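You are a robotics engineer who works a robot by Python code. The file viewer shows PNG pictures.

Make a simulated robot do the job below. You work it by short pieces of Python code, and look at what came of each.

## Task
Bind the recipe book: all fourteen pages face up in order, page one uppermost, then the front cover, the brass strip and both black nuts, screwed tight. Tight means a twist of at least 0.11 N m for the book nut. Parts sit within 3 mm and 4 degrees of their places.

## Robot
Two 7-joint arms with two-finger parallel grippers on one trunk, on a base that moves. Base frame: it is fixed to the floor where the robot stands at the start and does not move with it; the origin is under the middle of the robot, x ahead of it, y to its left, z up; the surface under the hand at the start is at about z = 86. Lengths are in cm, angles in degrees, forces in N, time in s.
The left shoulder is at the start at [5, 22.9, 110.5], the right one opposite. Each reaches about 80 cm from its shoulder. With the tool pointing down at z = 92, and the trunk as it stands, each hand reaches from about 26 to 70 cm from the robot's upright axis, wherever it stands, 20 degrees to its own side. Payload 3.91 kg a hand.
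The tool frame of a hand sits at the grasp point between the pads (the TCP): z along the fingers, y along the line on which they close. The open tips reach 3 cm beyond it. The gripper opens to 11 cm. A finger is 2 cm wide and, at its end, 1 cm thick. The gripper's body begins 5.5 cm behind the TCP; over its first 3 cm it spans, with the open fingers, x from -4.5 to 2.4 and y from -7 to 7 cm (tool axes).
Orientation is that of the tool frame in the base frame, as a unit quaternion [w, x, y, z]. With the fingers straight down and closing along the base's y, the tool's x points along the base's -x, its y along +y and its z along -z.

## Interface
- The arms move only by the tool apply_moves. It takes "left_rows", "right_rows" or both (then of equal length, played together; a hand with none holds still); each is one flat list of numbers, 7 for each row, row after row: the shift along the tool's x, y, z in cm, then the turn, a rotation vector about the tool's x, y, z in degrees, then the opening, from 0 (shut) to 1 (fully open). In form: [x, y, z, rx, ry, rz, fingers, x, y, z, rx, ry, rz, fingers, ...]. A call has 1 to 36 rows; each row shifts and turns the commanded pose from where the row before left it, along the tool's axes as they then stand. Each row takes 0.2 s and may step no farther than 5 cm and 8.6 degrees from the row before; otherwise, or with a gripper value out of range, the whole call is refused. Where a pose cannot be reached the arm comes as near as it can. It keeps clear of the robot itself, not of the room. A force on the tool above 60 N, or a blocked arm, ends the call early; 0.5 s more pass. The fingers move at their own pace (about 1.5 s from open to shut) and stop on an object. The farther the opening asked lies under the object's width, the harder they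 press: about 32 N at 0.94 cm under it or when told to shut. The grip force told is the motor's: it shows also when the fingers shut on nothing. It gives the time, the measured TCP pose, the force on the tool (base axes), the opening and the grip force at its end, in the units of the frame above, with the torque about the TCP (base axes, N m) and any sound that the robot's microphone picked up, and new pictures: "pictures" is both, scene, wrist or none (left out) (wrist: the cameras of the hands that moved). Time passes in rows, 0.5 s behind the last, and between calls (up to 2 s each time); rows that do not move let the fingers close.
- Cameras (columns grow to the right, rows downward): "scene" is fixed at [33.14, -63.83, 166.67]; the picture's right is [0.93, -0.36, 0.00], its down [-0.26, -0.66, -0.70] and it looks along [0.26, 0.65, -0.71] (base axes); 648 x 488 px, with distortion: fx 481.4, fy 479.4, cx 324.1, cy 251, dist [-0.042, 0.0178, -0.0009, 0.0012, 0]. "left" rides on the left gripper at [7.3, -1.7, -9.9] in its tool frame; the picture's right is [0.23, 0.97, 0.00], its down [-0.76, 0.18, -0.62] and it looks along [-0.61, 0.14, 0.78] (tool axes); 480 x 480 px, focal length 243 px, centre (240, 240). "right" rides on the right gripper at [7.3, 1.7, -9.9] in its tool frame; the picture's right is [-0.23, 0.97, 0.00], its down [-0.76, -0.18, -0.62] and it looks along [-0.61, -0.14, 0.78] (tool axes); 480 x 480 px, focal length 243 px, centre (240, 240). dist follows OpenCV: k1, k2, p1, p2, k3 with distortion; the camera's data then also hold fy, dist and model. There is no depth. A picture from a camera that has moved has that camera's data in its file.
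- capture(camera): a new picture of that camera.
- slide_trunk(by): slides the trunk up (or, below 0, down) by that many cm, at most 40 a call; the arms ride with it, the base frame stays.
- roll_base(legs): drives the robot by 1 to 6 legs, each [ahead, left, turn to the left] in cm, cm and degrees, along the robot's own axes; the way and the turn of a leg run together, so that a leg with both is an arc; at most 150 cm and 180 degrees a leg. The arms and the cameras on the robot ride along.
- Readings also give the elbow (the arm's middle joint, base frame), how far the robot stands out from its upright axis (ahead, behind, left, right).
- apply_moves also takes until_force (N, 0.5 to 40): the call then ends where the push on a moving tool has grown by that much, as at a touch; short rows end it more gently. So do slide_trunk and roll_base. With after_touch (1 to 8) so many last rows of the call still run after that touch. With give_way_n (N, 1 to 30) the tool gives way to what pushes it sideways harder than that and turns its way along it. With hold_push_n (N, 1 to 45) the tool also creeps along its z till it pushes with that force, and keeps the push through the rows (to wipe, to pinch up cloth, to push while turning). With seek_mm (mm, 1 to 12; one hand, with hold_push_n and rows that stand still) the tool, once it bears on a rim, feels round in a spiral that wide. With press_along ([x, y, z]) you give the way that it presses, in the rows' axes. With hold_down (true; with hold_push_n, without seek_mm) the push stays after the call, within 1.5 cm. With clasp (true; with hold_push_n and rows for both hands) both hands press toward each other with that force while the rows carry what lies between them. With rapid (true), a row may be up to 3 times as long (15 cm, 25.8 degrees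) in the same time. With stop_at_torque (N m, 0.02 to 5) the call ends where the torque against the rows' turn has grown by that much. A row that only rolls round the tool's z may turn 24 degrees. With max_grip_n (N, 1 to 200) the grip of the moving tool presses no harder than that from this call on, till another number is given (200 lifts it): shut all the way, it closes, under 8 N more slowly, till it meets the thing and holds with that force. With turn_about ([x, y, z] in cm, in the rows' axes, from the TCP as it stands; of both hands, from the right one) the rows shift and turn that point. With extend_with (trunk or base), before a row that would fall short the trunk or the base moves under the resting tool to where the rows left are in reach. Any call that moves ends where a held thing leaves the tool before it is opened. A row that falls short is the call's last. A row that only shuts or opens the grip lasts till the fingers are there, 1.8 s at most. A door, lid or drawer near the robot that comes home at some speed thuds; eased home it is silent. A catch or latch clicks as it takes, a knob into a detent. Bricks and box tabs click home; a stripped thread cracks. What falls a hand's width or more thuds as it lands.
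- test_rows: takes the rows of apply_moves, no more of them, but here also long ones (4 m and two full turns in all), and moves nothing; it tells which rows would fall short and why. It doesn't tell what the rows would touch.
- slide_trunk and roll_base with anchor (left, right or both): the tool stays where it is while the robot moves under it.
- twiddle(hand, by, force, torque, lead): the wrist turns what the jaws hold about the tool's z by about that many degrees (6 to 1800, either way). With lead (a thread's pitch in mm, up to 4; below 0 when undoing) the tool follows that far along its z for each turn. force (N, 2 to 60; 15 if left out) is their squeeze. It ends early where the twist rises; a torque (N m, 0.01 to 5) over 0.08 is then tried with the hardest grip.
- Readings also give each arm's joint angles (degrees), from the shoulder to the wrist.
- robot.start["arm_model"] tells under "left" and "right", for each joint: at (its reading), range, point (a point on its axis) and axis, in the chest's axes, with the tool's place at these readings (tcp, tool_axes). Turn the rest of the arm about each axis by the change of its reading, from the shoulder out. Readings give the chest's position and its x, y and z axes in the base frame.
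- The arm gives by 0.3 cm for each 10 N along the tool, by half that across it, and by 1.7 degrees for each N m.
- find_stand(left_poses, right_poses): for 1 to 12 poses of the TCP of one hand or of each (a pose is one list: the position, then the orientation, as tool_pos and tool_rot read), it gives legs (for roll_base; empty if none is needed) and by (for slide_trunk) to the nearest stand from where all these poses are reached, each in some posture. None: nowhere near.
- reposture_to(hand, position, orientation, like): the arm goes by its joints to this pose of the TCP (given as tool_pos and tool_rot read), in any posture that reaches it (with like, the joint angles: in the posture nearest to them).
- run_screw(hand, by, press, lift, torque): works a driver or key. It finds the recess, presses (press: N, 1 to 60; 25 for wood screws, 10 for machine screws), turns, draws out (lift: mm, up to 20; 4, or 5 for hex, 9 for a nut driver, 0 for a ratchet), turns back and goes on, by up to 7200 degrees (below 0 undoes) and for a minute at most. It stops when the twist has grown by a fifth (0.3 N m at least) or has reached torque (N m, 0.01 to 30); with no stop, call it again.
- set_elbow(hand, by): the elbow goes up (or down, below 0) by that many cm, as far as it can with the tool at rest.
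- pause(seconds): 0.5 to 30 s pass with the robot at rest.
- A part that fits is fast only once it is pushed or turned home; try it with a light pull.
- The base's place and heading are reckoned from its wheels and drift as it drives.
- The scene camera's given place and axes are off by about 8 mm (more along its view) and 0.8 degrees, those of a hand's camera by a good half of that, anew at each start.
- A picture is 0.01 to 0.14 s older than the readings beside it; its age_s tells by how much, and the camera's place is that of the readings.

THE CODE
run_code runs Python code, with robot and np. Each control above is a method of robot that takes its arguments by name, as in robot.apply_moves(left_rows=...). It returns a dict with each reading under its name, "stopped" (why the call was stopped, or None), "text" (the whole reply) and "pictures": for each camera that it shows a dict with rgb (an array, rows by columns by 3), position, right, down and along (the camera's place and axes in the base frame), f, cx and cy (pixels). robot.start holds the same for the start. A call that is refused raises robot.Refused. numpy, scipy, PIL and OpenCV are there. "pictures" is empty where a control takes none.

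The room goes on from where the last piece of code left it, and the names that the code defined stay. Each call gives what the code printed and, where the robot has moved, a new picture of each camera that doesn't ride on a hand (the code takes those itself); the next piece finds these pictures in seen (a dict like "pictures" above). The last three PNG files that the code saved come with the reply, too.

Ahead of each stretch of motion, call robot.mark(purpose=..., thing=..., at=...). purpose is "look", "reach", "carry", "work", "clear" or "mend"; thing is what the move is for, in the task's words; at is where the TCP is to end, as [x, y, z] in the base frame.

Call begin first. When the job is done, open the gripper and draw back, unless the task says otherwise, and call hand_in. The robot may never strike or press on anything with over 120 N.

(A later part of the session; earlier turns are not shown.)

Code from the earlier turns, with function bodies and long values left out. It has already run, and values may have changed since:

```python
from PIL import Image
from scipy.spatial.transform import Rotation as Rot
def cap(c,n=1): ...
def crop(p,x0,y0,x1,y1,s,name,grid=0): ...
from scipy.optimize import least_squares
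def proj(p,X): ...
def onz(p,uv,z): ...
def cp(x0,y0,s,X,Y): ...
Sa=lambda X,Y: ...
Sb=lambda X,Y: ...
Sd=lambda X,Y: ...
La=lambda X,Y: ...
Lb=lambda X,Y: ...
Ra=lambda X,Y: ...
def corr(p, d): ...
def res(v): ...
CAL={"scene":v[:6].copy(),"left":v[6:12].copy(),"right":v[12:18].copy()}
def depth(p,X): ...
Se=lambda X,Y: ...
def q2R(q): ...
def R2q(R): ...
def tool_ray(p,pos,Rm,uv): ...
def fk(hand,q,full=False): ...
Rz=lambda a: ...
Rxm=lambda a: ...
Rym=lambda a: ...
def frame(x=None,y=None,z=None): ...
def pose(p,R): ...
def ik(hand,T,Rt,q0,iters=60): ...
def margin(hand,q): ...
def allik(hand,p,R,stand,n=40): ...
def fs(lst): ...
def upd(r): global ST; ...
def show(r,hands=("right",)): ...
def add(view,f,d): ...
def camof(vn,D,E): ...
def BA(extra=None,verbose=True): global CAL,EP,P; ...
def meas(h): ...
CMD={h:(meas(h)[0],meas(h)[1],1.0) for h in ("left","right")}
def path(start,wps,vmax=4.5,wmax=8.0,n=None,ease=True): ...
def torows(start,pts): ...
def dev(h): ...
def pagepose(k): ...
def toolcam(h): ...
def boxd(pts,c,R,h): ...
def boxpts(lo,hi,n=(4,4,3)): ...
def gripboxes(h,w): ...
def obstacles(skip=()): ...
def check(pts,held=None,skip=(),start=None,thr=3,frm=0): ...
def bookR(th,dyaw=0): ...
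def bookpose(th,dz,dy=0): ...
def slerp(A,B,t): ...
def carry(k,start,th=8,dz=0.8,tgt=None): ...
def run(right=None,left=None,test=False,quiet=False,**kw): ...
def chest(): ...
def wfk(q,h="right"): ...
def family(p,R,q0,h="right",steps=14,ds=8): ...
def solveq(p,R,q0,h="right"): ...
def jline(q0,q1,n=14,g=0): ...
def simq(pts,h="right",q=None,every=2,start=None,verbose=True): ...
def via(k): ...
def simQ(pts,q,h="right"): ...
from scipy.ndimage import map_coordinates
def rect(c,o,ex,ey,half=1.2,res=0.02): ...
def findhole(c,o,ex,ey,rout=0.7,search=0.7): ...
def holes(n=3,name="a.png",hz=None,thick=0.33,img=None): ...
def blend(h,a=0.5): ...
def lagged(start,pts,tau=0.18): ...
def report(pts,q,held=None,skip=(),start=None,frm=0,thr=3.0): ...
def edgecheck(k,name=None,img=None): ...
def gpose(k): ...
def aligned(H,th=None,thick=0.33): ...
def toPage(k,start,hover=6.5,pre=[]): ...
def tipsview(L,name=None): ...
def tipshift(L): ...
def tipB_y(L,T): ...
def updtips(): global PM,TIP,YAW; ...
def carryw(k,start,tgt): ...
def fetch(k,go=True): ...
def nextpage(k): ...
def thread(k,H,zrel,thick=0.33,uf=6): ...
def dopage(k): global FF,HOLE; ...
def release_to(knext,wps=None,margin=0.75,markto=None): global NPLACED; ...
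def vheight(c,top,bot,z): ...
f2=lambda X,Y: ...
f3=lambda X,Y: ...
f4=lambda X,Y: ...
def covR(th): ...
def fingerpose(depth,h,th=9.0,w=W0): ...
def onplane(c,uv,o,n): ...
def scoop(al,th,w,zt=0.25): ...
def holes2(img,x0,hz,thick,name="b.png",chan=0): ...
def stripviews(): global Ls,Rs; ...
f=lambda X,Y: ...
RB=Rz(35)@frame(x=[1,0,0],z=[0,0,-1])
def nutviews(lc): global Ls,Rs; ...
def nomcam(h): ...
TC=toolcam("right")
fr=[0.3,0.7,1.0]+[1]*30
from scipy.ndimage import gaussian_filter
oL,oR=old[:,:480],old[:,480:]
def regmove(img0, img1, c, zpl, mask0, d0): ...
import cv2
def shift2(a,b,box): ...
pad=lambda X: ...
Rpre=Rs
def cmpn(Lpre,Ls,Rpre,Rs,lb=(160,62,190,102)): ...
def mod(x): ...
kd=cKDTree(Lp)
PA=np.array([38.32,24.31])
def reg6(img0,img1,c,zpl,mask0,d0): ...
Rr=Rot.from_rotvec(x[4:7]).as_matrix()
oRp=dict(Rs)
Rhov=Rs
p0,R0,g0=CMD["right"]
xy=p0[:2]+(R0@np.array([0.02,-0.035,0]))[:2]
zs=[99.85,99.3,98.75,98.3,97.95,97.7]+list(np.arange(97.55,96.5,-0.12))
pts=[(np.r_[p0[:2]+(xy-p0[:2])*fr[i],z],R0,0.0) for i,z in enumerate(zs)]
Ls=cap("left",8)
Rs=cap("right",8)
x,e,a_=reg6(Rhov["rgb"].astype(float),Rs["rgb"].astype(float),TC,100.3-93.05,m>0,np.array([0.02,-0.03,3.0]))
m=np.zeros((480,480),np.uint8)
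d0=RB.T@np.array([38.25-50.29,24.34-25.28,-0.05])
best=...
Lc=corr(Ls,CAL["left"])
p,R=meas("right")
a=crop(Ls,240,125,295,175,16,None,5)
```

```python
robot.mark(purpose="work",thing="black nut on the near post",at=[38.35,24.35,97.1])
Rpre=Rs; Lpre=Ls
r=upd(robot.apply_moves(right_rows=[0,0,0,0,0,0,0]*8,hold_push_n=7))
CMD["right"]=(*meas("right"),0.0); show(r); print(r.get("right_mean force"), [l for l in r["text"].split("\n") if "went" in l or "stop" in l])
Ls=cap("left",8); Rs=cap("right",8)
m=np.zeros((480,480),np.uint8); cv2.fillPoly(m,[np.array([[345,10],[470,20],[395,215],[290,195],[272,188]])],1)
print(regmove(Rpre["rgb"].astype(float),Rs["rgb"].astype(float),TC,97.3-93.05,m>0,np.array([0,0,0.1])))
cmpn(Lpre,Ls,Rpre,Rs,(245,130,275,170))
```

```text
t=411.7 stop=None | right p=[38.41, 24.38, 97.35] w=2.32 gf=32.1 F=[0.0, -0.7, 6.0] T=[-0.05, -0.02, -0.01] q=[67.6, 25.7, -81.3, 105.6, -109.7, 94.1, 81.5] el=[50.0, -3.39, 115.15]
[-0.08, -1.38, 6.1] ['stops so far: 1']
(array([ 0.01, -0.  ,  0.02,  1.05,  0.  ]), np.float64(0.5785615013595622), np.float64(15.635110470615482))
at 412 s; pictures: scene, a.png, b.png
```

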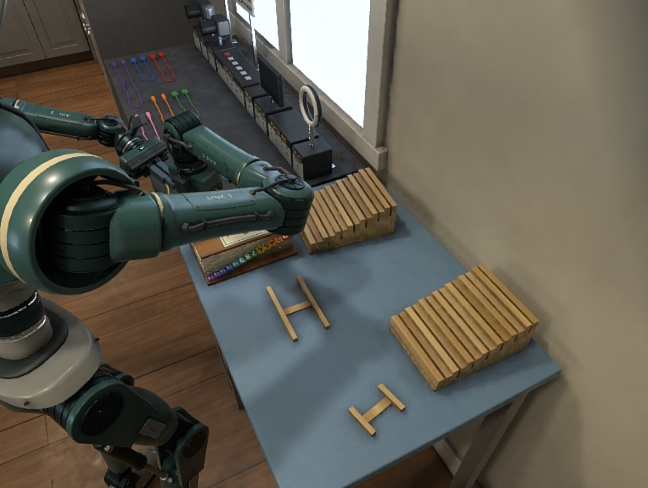

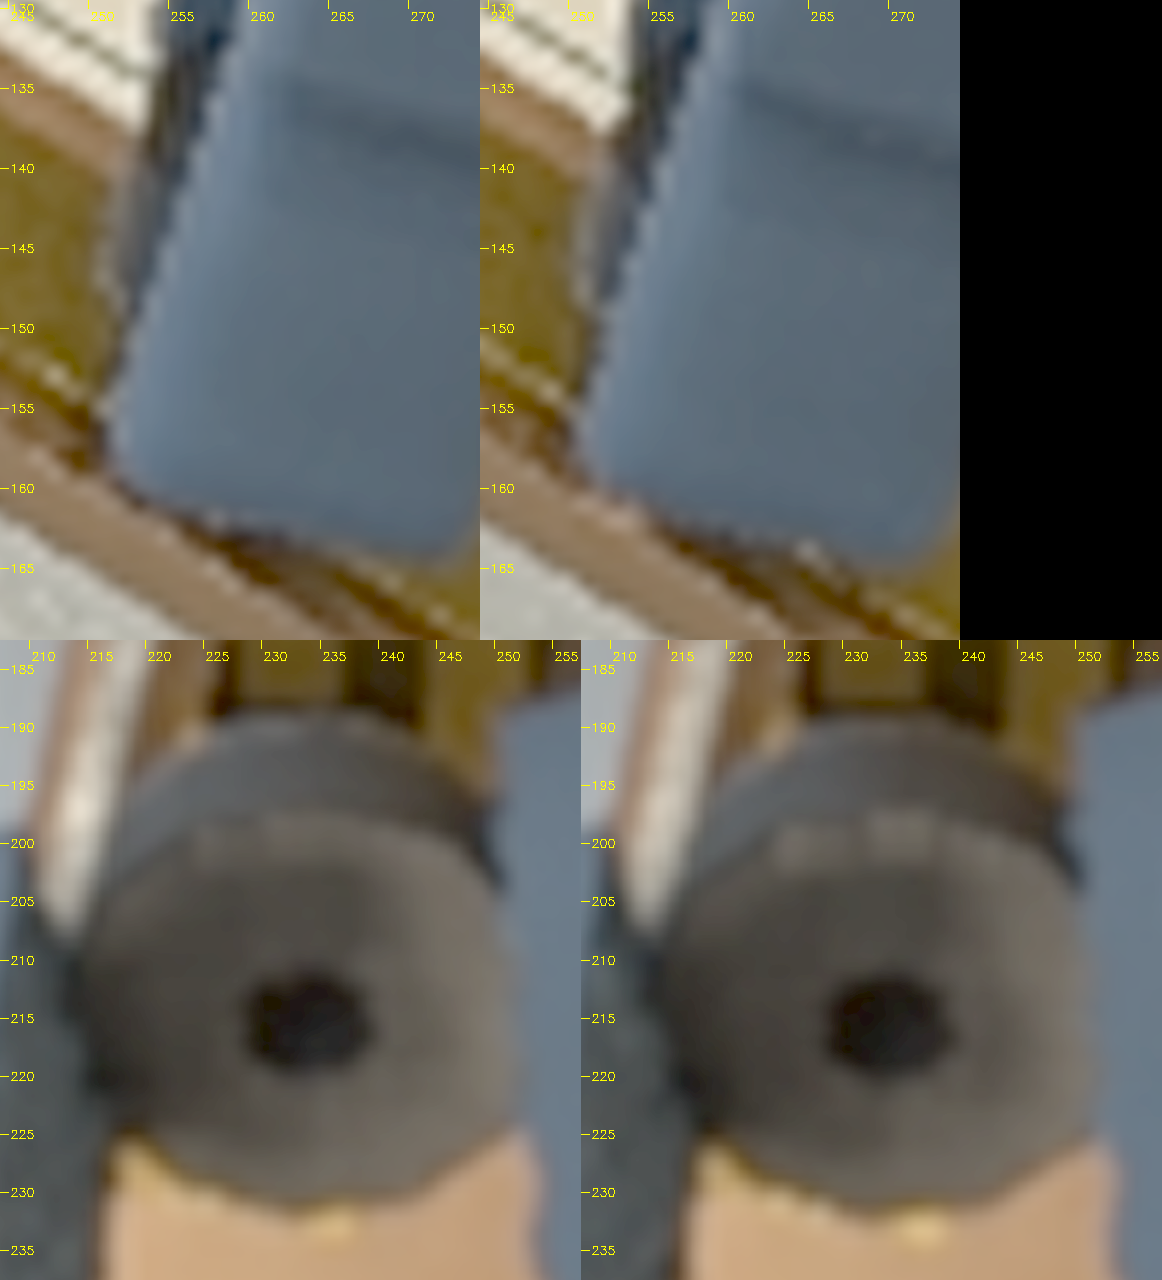

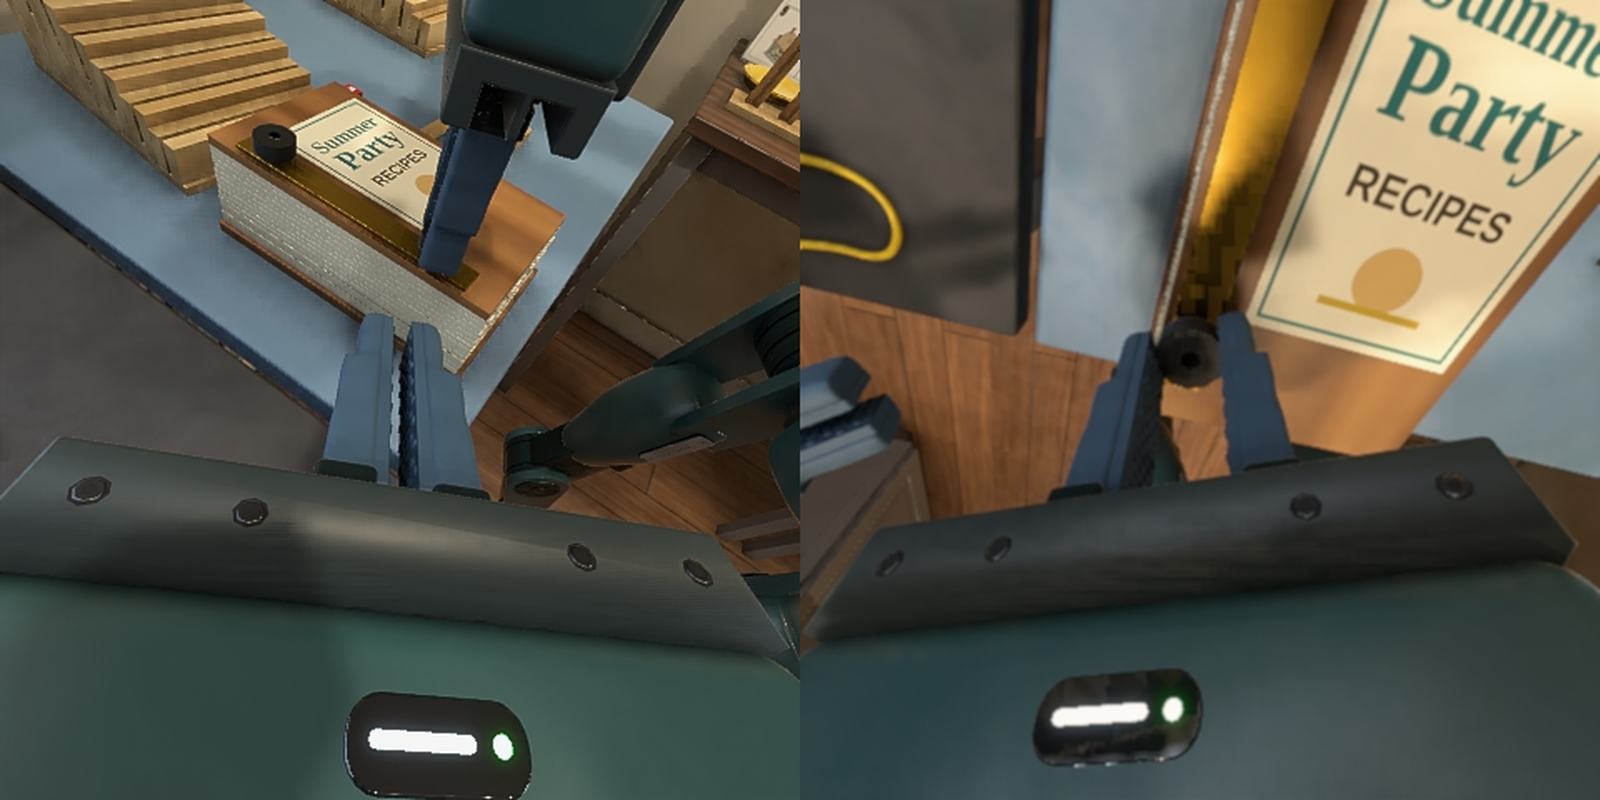

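```python
for az in (120,140,160):
    Rr=Rz(az-35)@RB; W=np.r_[PA,96.5]+np.vstack([boxpts(a,b) for a,b in gripboxes("right",4)])@Rr.T
    print(az,kd.query(W)[0].min().round(1))
robot.mark(purpose="work",thing="screw the black nut down on the near post",at=[38.35,24.3,96.6])
Rpre=Rs; Lpre=Ls
p,R=meas("right"); d=R.T@np.array([-0.02,-0.06,0])
rows=[float(d[0]),float(d[1]),0,0,0,4,0]+[0,0,0,0,0,8,0]*6+[0,0,0,0,0,4,0]+[0]*21
r=upd(robot.apply_moves(right_rows=rows,hold_push_n=7,stop_at_torque=0.12))
CMD["right"]=(*meas("right"),0.0); show(r); print(r.get("right_mean force"), [l for l in r["text"].split("\n") if "went" in l or "stop" in l])
Ls=cap("left",8); Rs=cap("right",8)
cmpn(Lpre,Ls,Rpre,Rs,(245,130,275,170))
```

```text
120 6.1
140 5.8
160 5.5
t=414.1 stop=None | right p=[38.45, 24.32, 97.22] w=2.32 gf=32.3 F=[2.9, -1.8, 7.0] T=[-0.09, 0.03, 0.03] q=[62.2, 24.7, -75.1, 105.8, -113.8, 99.0, 135.6] el=[48.7, -3.35, 112.5]
[1.64, -2.13, 7.11] ['stops so far: 1']
at 414 s; pictures: scene, a.png, b.png
```

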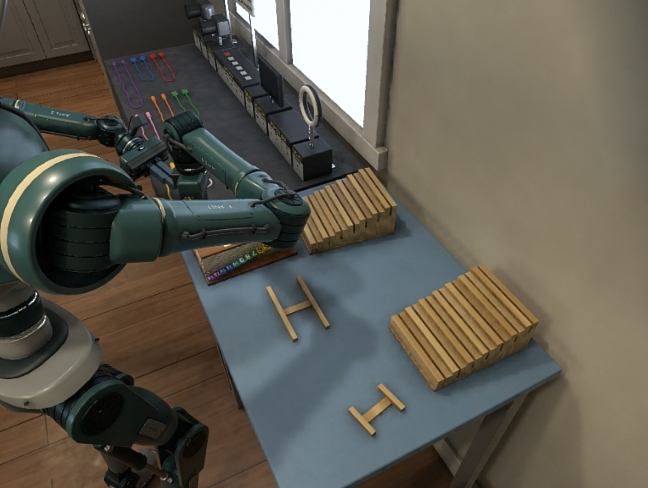

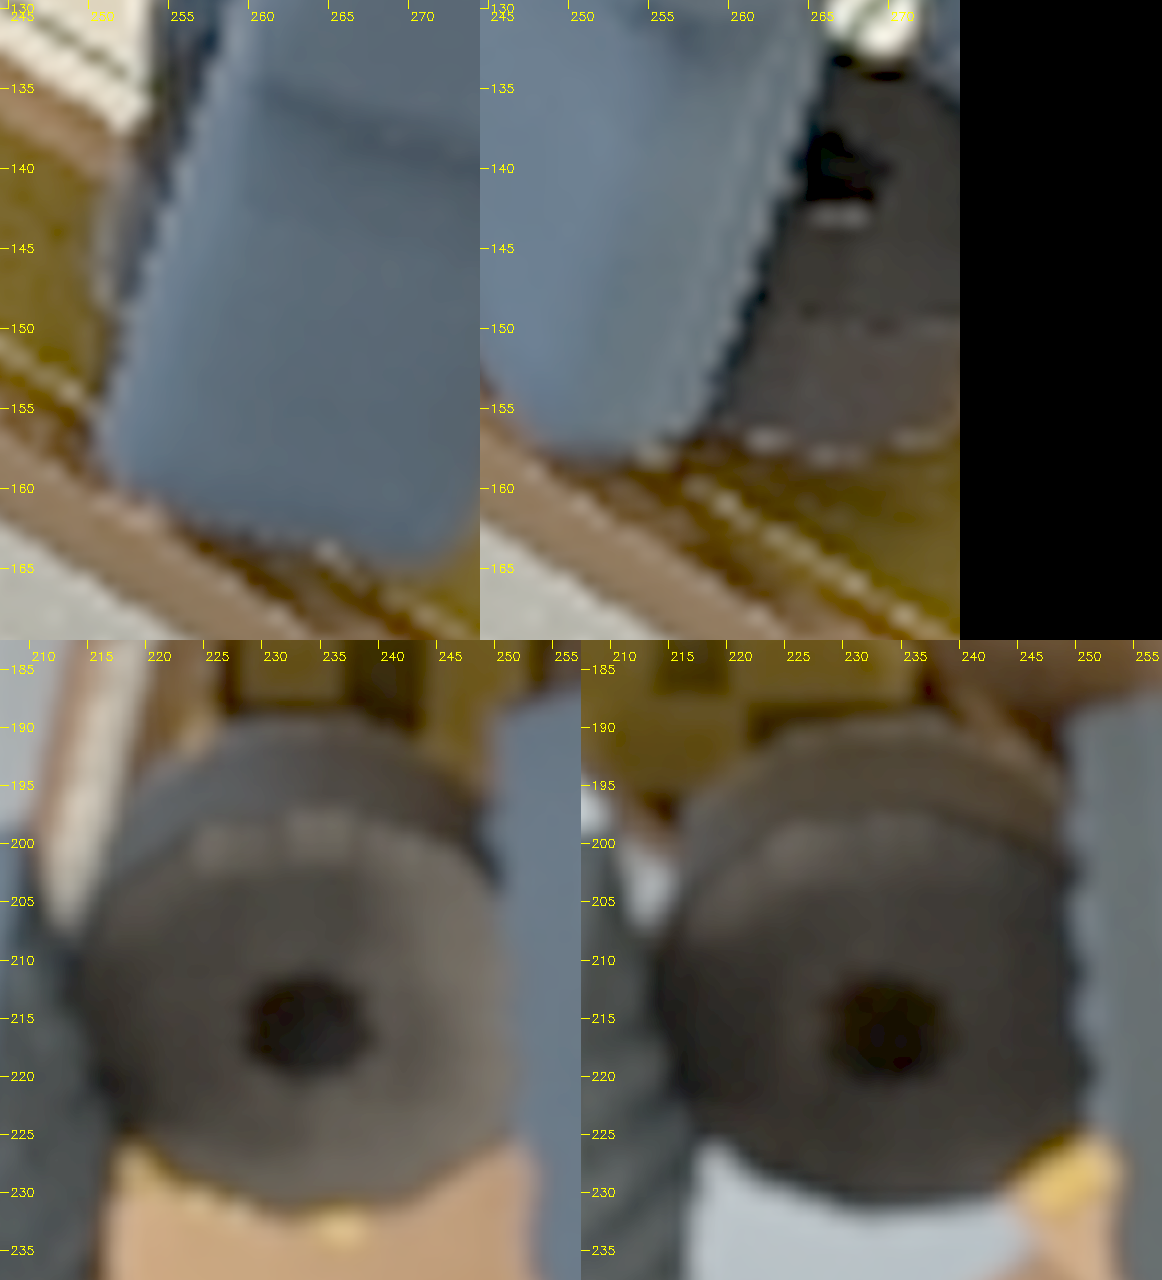

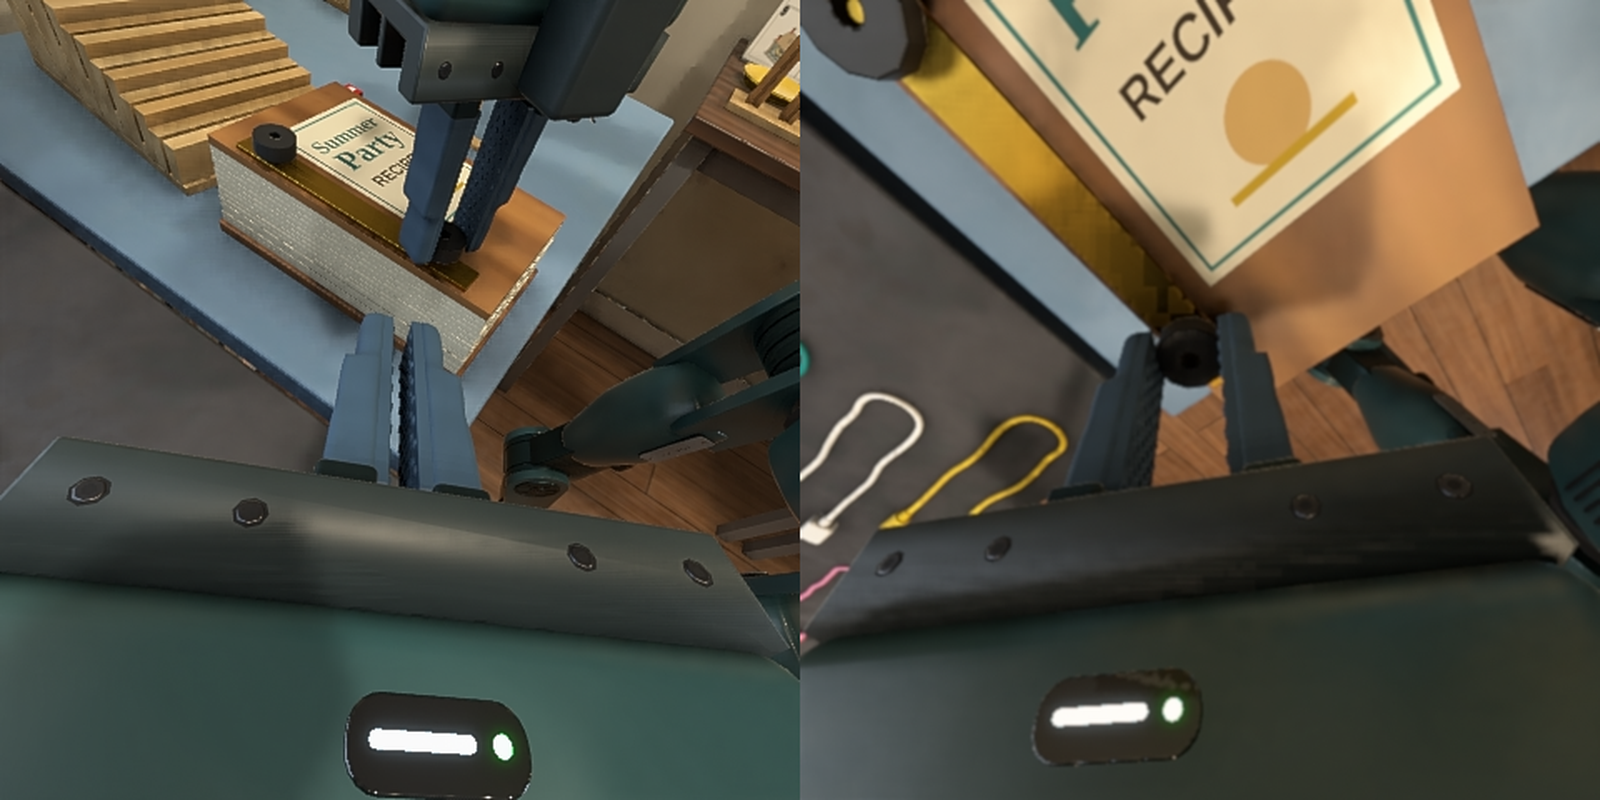

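```python
Ls=cap("left",16); Rs=cap("right",12)
oLp=dict(Ls); oLp["rgb"]=oL.astype(np.uint8)
def gam(a,g=0.55): return (255*(np.clip(a,0,255)/255)**g).astype(np.uint8)
a=np.hstack([crop(oLp,138,65,188,108,16,None,5),crop(Ls,138,65,188,108,16,None,5)]); Image.fromarray(gam(a)).save("a.png")
a=np.hstack([crop(Rs,0,0,100,80,8,None,10),crop(Ls,240,125,290,165,16,None,5)]); Image.fromarray(gam(a)).save("b.png")
Sc=cap("scene",8); Image.fromarray(gam(crop(Sc,180,190,310,290,9,None,10),0.7)).save("c.png")
```

```text
at 414 s; pictures: a.png, b.png, c.png
```

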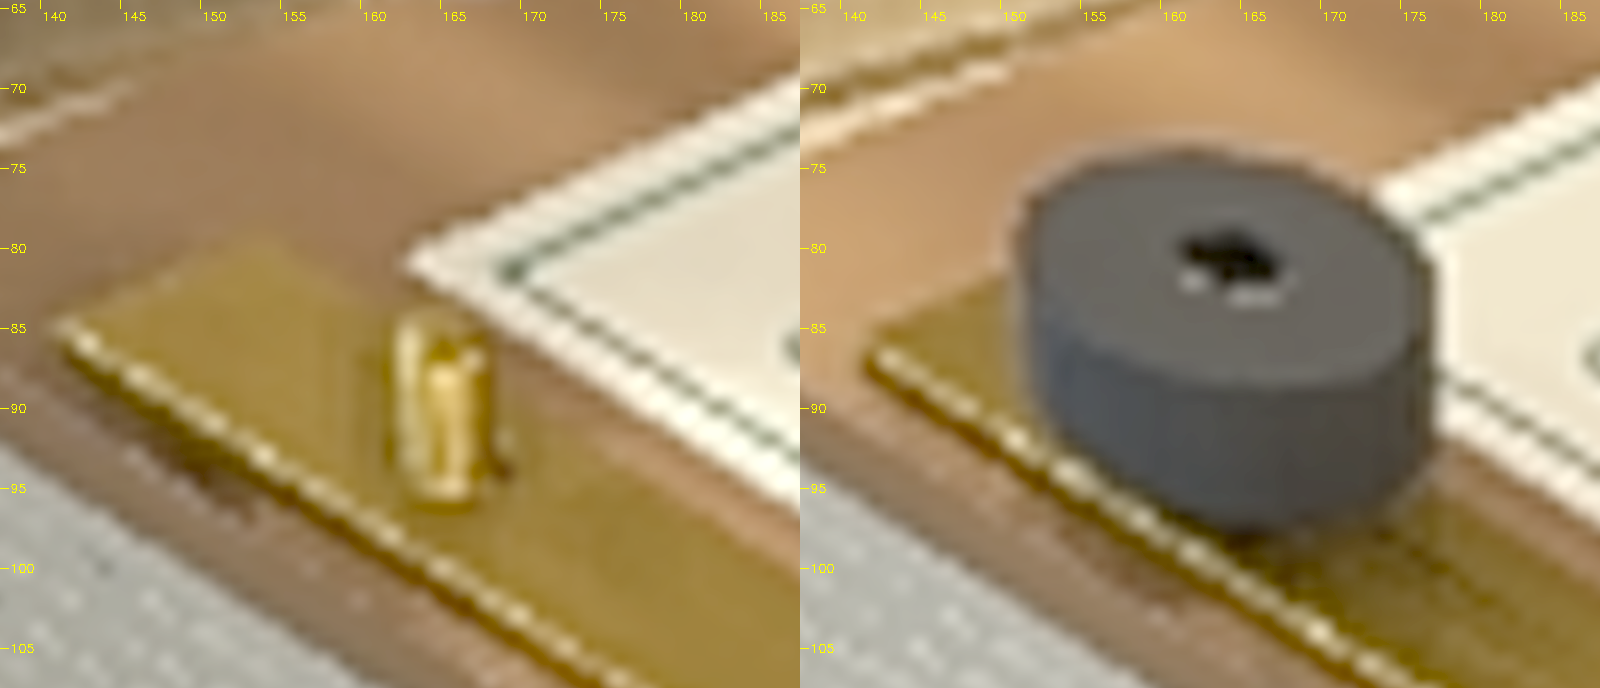

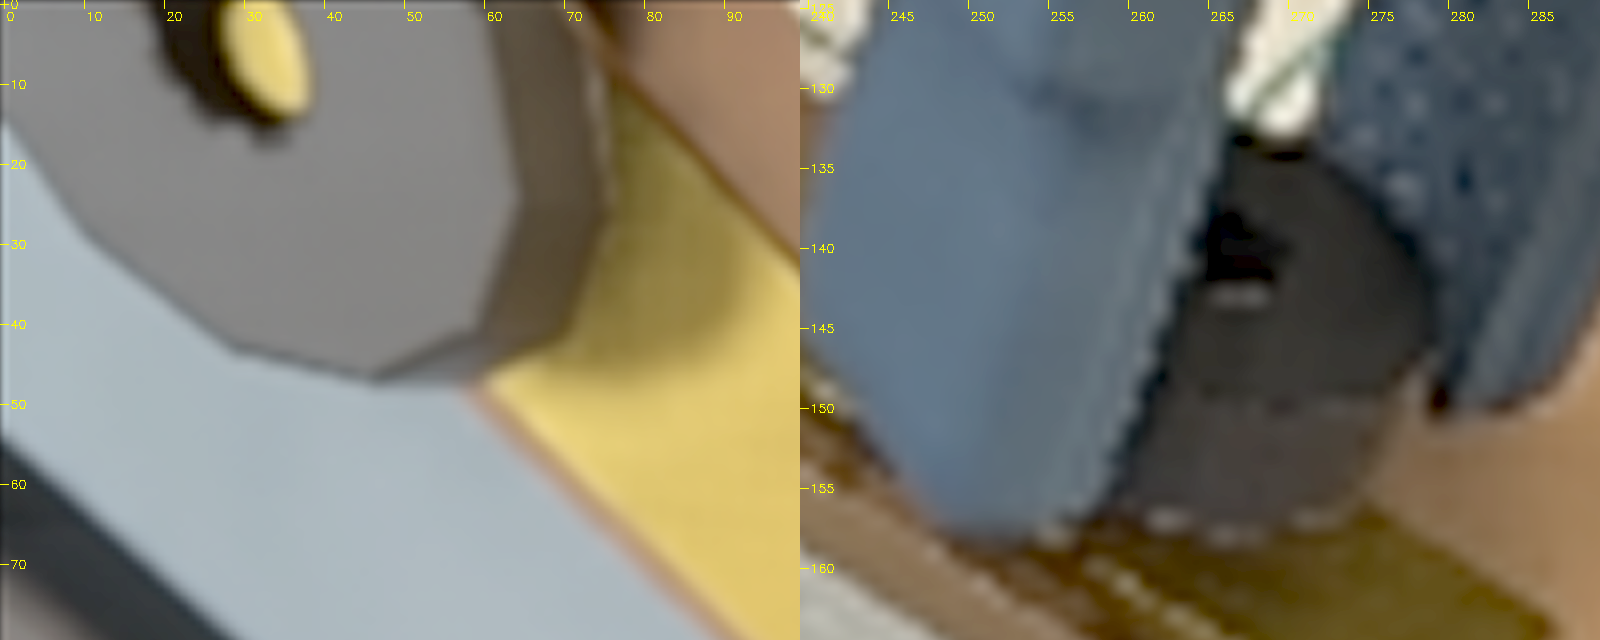

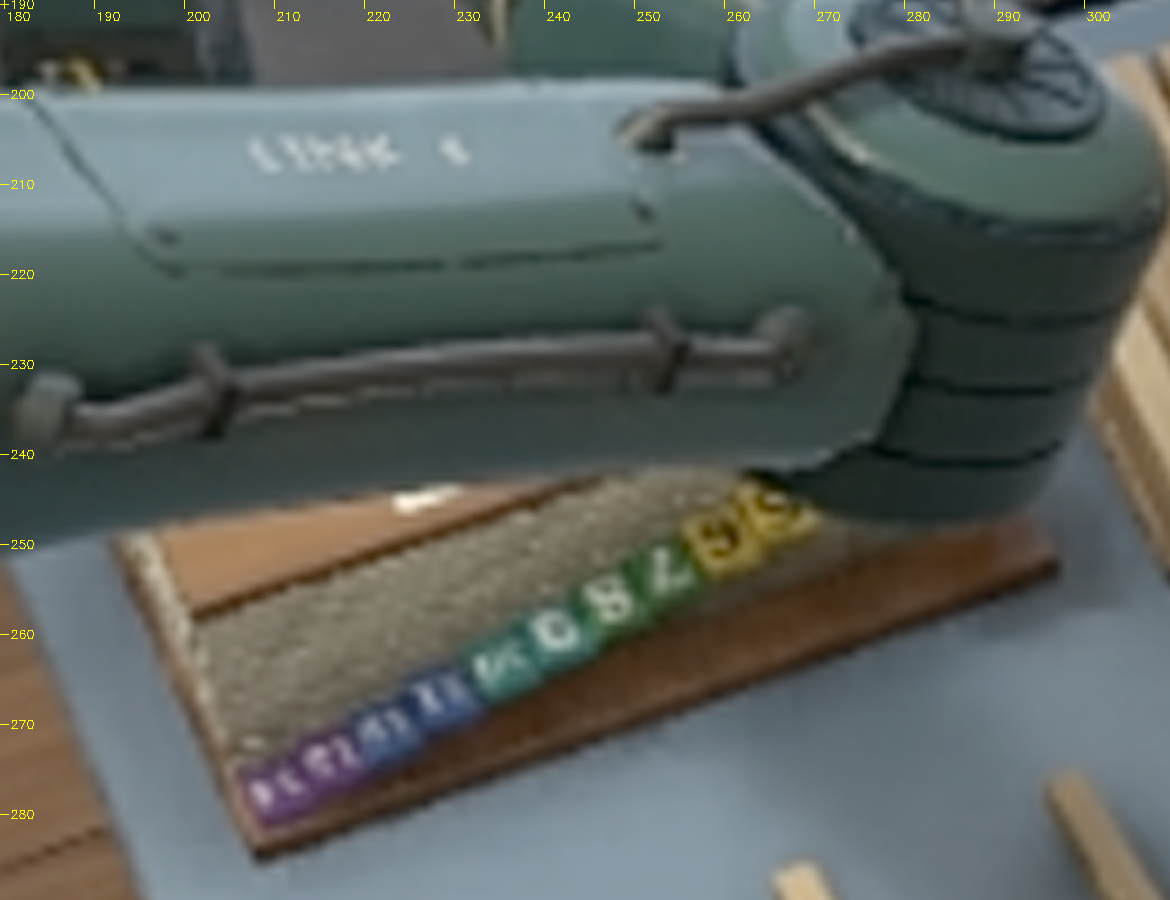

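```python
Rpre=Rs; Lpre=Ls
p,R=meas("right"); d=R.T@np.array([0.07,-0.09,0])
rows=[float(d[0]),float(d[1]),0,0,0,4,0]+[0,0,0,0,0,7,0]+[0,0,0,0,0,4,0]+[0]*28
r=upd(robot.apply_moves(right_rows=rows,hold_push_n=7,stop_at_torque=0.12))
CMD["right"]=(*meas("right"),0.0); show(r); print(r.get("right_mean force"), [l for l in r["text"].split("\n") if "went" in l or "stop" in l])
Ls=cap("left",12); Rs=cap("right",8)
cmpn(Lpre,Ls,Rpre,Rs,(252,127,282,167))
```

```text
t=415.7 stop=None | right p=[38.44, 24.3, 97.22] w=2.32 gf=32.1 F=[0.5, -1.5, 6.7] T=[-0.07, 0.06, 0.02] q=[60.5, 24.4, -73.2, 105.9, -115.0, 100.3, 149.7] el=[48.81, -3.51, 112.02]
[0.34, -1.17, 6.69] ['stops so far: 1']
at 416 s; pictures: scene, a.png, b.png
```

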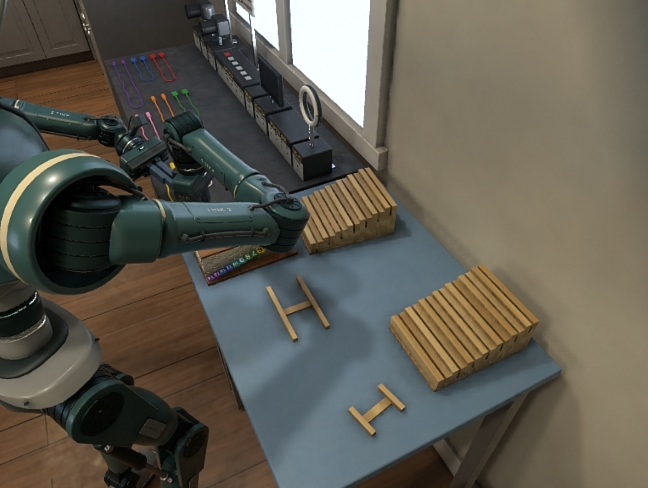

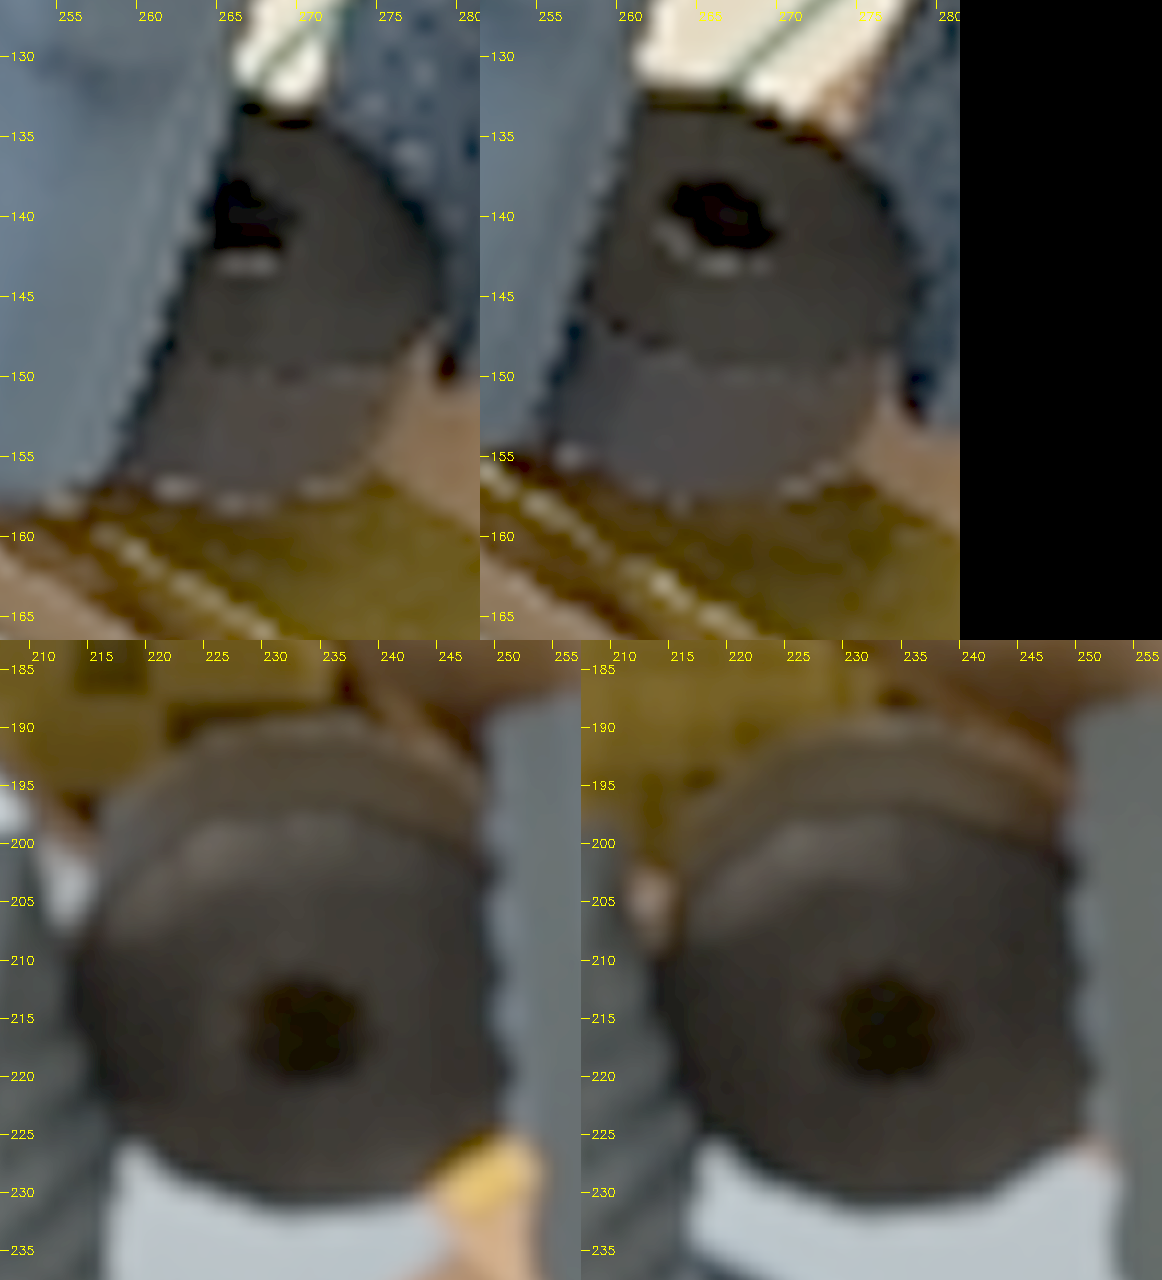

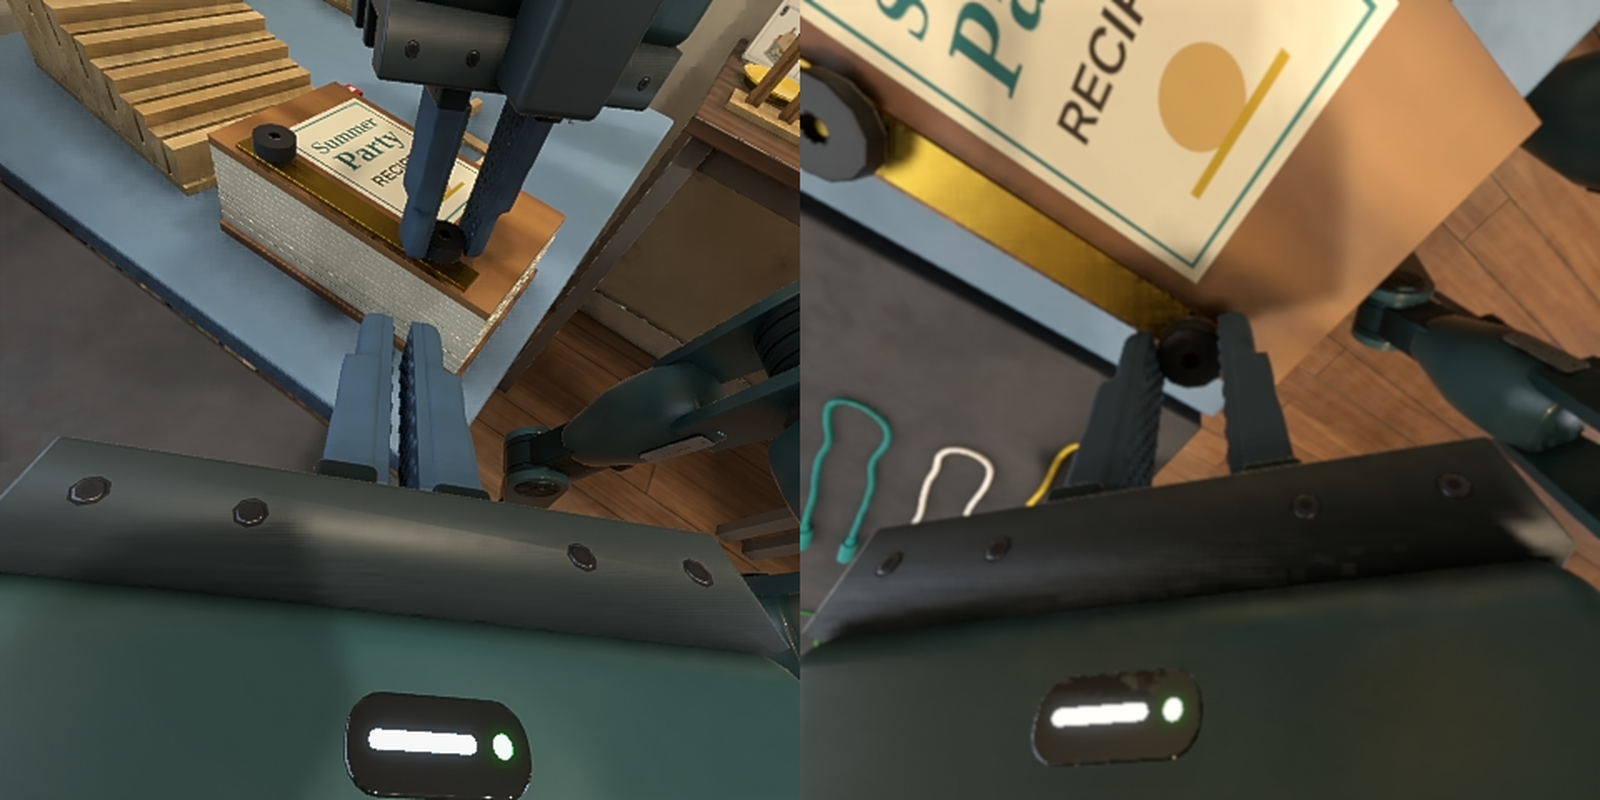

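```python
Rpre=Rs; Lpre=Ls
r=upd(robot.twiddle(hand="right",by=1800,force=15,torque=0.16,lead=1.25)); print(r["text"])
CMD["right"]=(*meas("right"),r["right_gripper_width"]/11)
Ls=cap("left",12); Rs=cap("right",8)
cmpn(Lpre,Ls,Rpre,Rs,(250,127,280,167))
```

```text
clock: 482.3
left_tool_pos: [32.91, 35.99, 98.48]
left_tool_rot: [0.261, 0.729, -0.383, 0.503]
left_wrist_force: [0.1, 0.0, 0.3]
left_mean force: [0.09, -0.15, -0.14]
left_ft_torque: [-0.01, -0.03, 0.03]
left_gripper_width: 0.48
left_finger_force: 0.2
left_joint angles: [63.7, 48.6, -91.7, 95.2, -30.0, 40.6, -96.0]
left_elbow: [-4.98, 54.37, 115.93]
right_tool_pos: [38.33, 24.24, 96.87]
right_tool_rot: [-0.004, 0.92, -0.393, -0.002]
right_wrist_force: [-0.7, 0.1, 0.9]
right_mean force: [0.04, 0.14, 0.22]
right_ft_torque: [0.01, -0.01, 0.02]
right_gripper_width: 3.75
right_finger_force: 0.1
right_joint angles: [54.3, 22.8, -66.8, 106.1, -120.3, 104.3, 157.3]
right_elbow: [46.91, -3.96, 109.4]
trunk travel left (down, up): [-47.5, 2.8]
robot x, y, heading: [3.77, 3.79, 38.7]
stands out: [49.2, 29.5, 51.2, 39.6]
chest position: [3.55, 3.94, 125.53]
chest axes: [[0.7818, 0.6235, 0.0], [-0.6235, 0.7818, 0.0], [0.0, 0.0, 1.0]]
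stops so far: 1
fingers rolled: 1090.0
strokes: 7
at 482 s; pictures: scene, a.png, b.png
```

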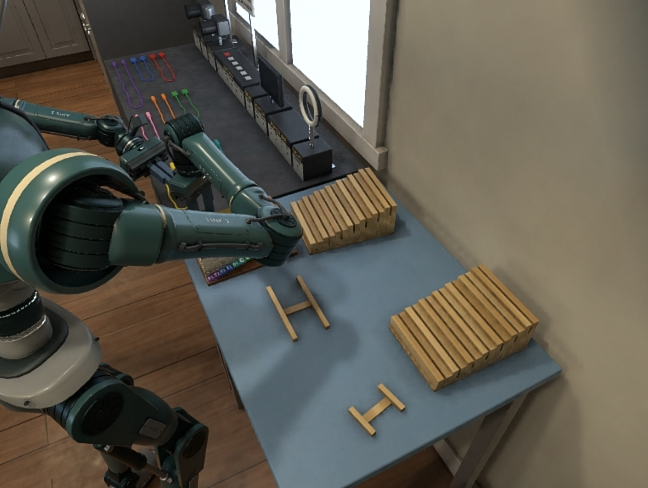

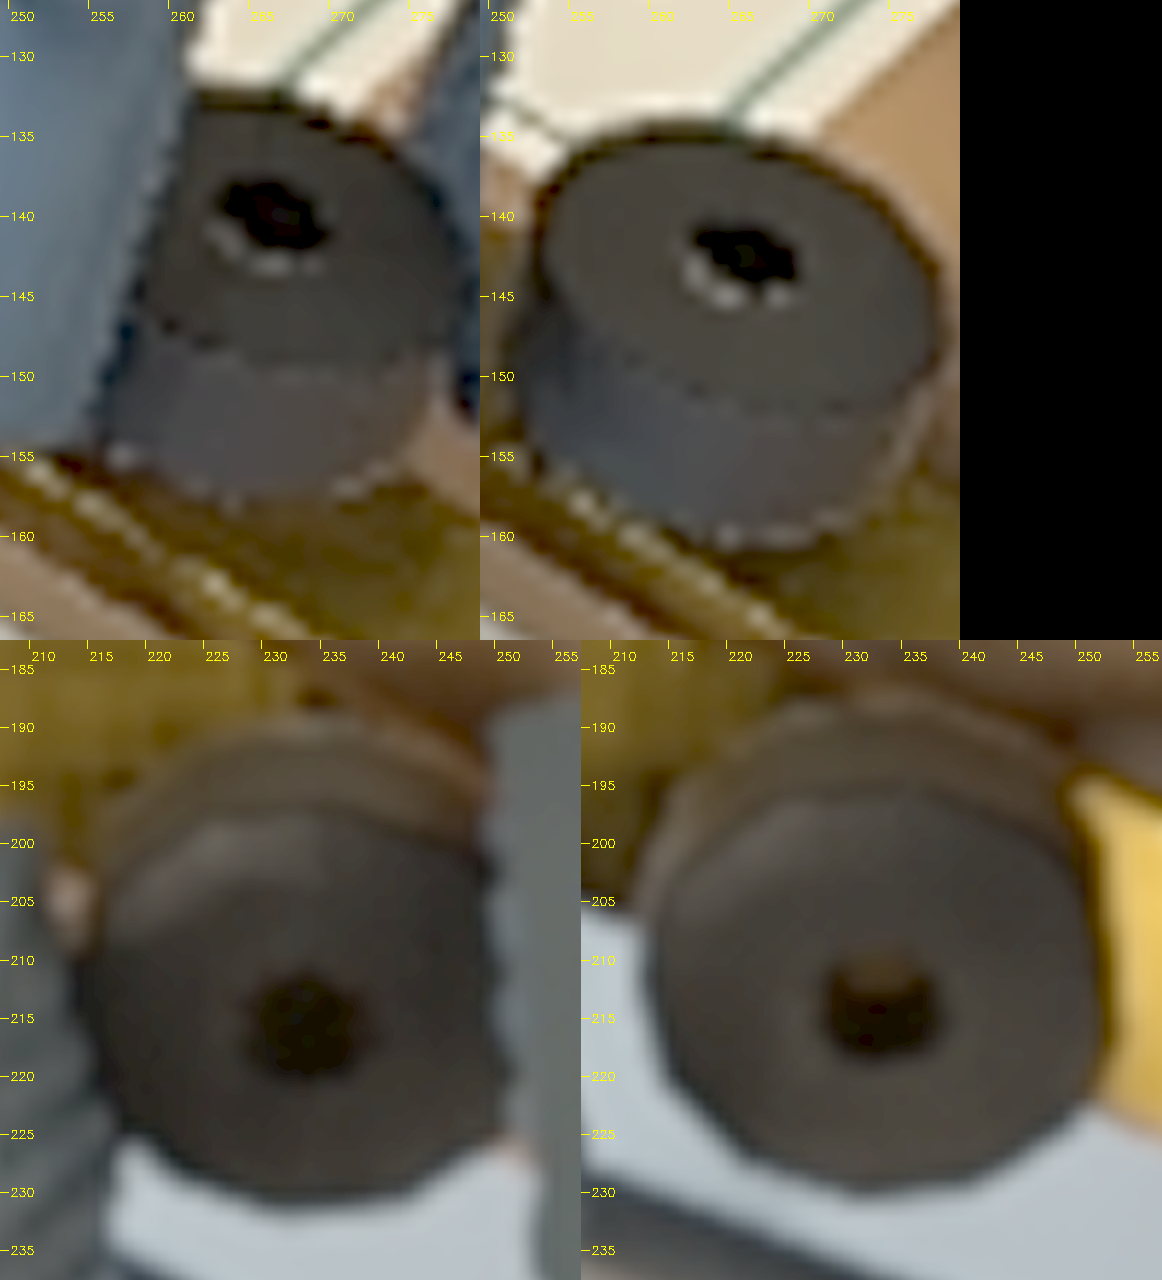

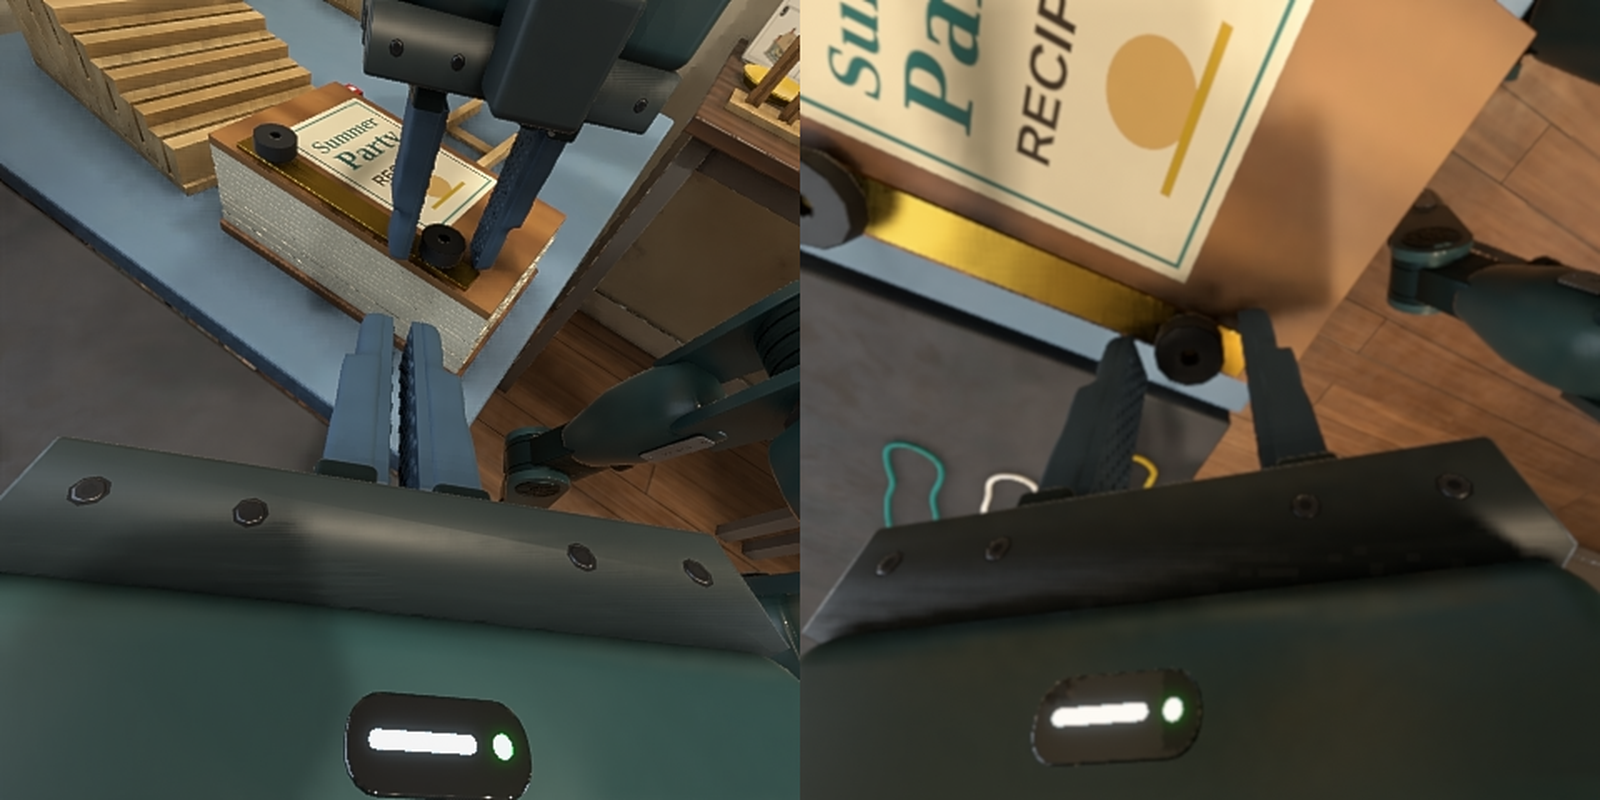

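```python
Rpre=Rs; Lpre=Ls
r=upd(robot.twiddle(hand="right",by=1440,force=15,torque=0.16,lead=1.1)); print(r["text"])
CMD["right"]=(*meas("right"),r["right_gripper_width"]/11)
Ls=cap("left",12); Rs=cap("right",8)
cmpn(Lpre,Ls,Rpre,Rs,(250,127,280,167))
```

```text
clock: 515.4
left_tool_pos: [32.91, 36.0, 98.48]
left_tool_rot: [0.261, 0.729, -0.383, 0.503]
left_wrist_force: [0.7, -0.7, -0.2]
left_mean force: [-0.01, -0.03, 0.14]
left_ft_torque: [0.0, -0.01, -0.01]
left_gripper_width: 0.48
left_finger_force: 0.0
left_joint angles: [63.7, 48.6, -91.7, 95.2, -30.0, 40.6, -96.0]
left_elbow: [-4.98, 54.37, 115.93]
right_tool_pos: [38.3, 24.09, 96.66]
right_tool_rot: [-0.001, 0.711, 0.704, 0.0]
right_wrist_force: [0.0, 0.0, 1.1]
right_mean force: [-0.08, 0.0, -0.12]
right_ft_torque: [0.04, -0.02, 0.01]
right_gripper_width: 3.75
right_finger_force: 0.0
right_joint angles: [67.8, 26.1, -82.7, 105.8, -109.8, 92.5, 27.1]
right_elbow: [49.96, -3.7, 115.11]
trunk travel left (down, up): [-47.6, 2.7]
robot x, y, heading: [3.77, 3.79, 38.7]
stands out: [49.2, 29.5, 51.2, 40.5]
chest position: [3.55, 3.94, 125.53]
chest axes: [[0.7818, 0.6235, 0.0], [-0.6235, 0.7818, 0.0], [0.0, 0.0, 1.0]]
stops so far: 1
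fingers rolled: 273.0
strokes: 4
stopped: the twist at the wrist rose to the torque asked for
at 515 s; pictures: scene, a.png, b.png
```

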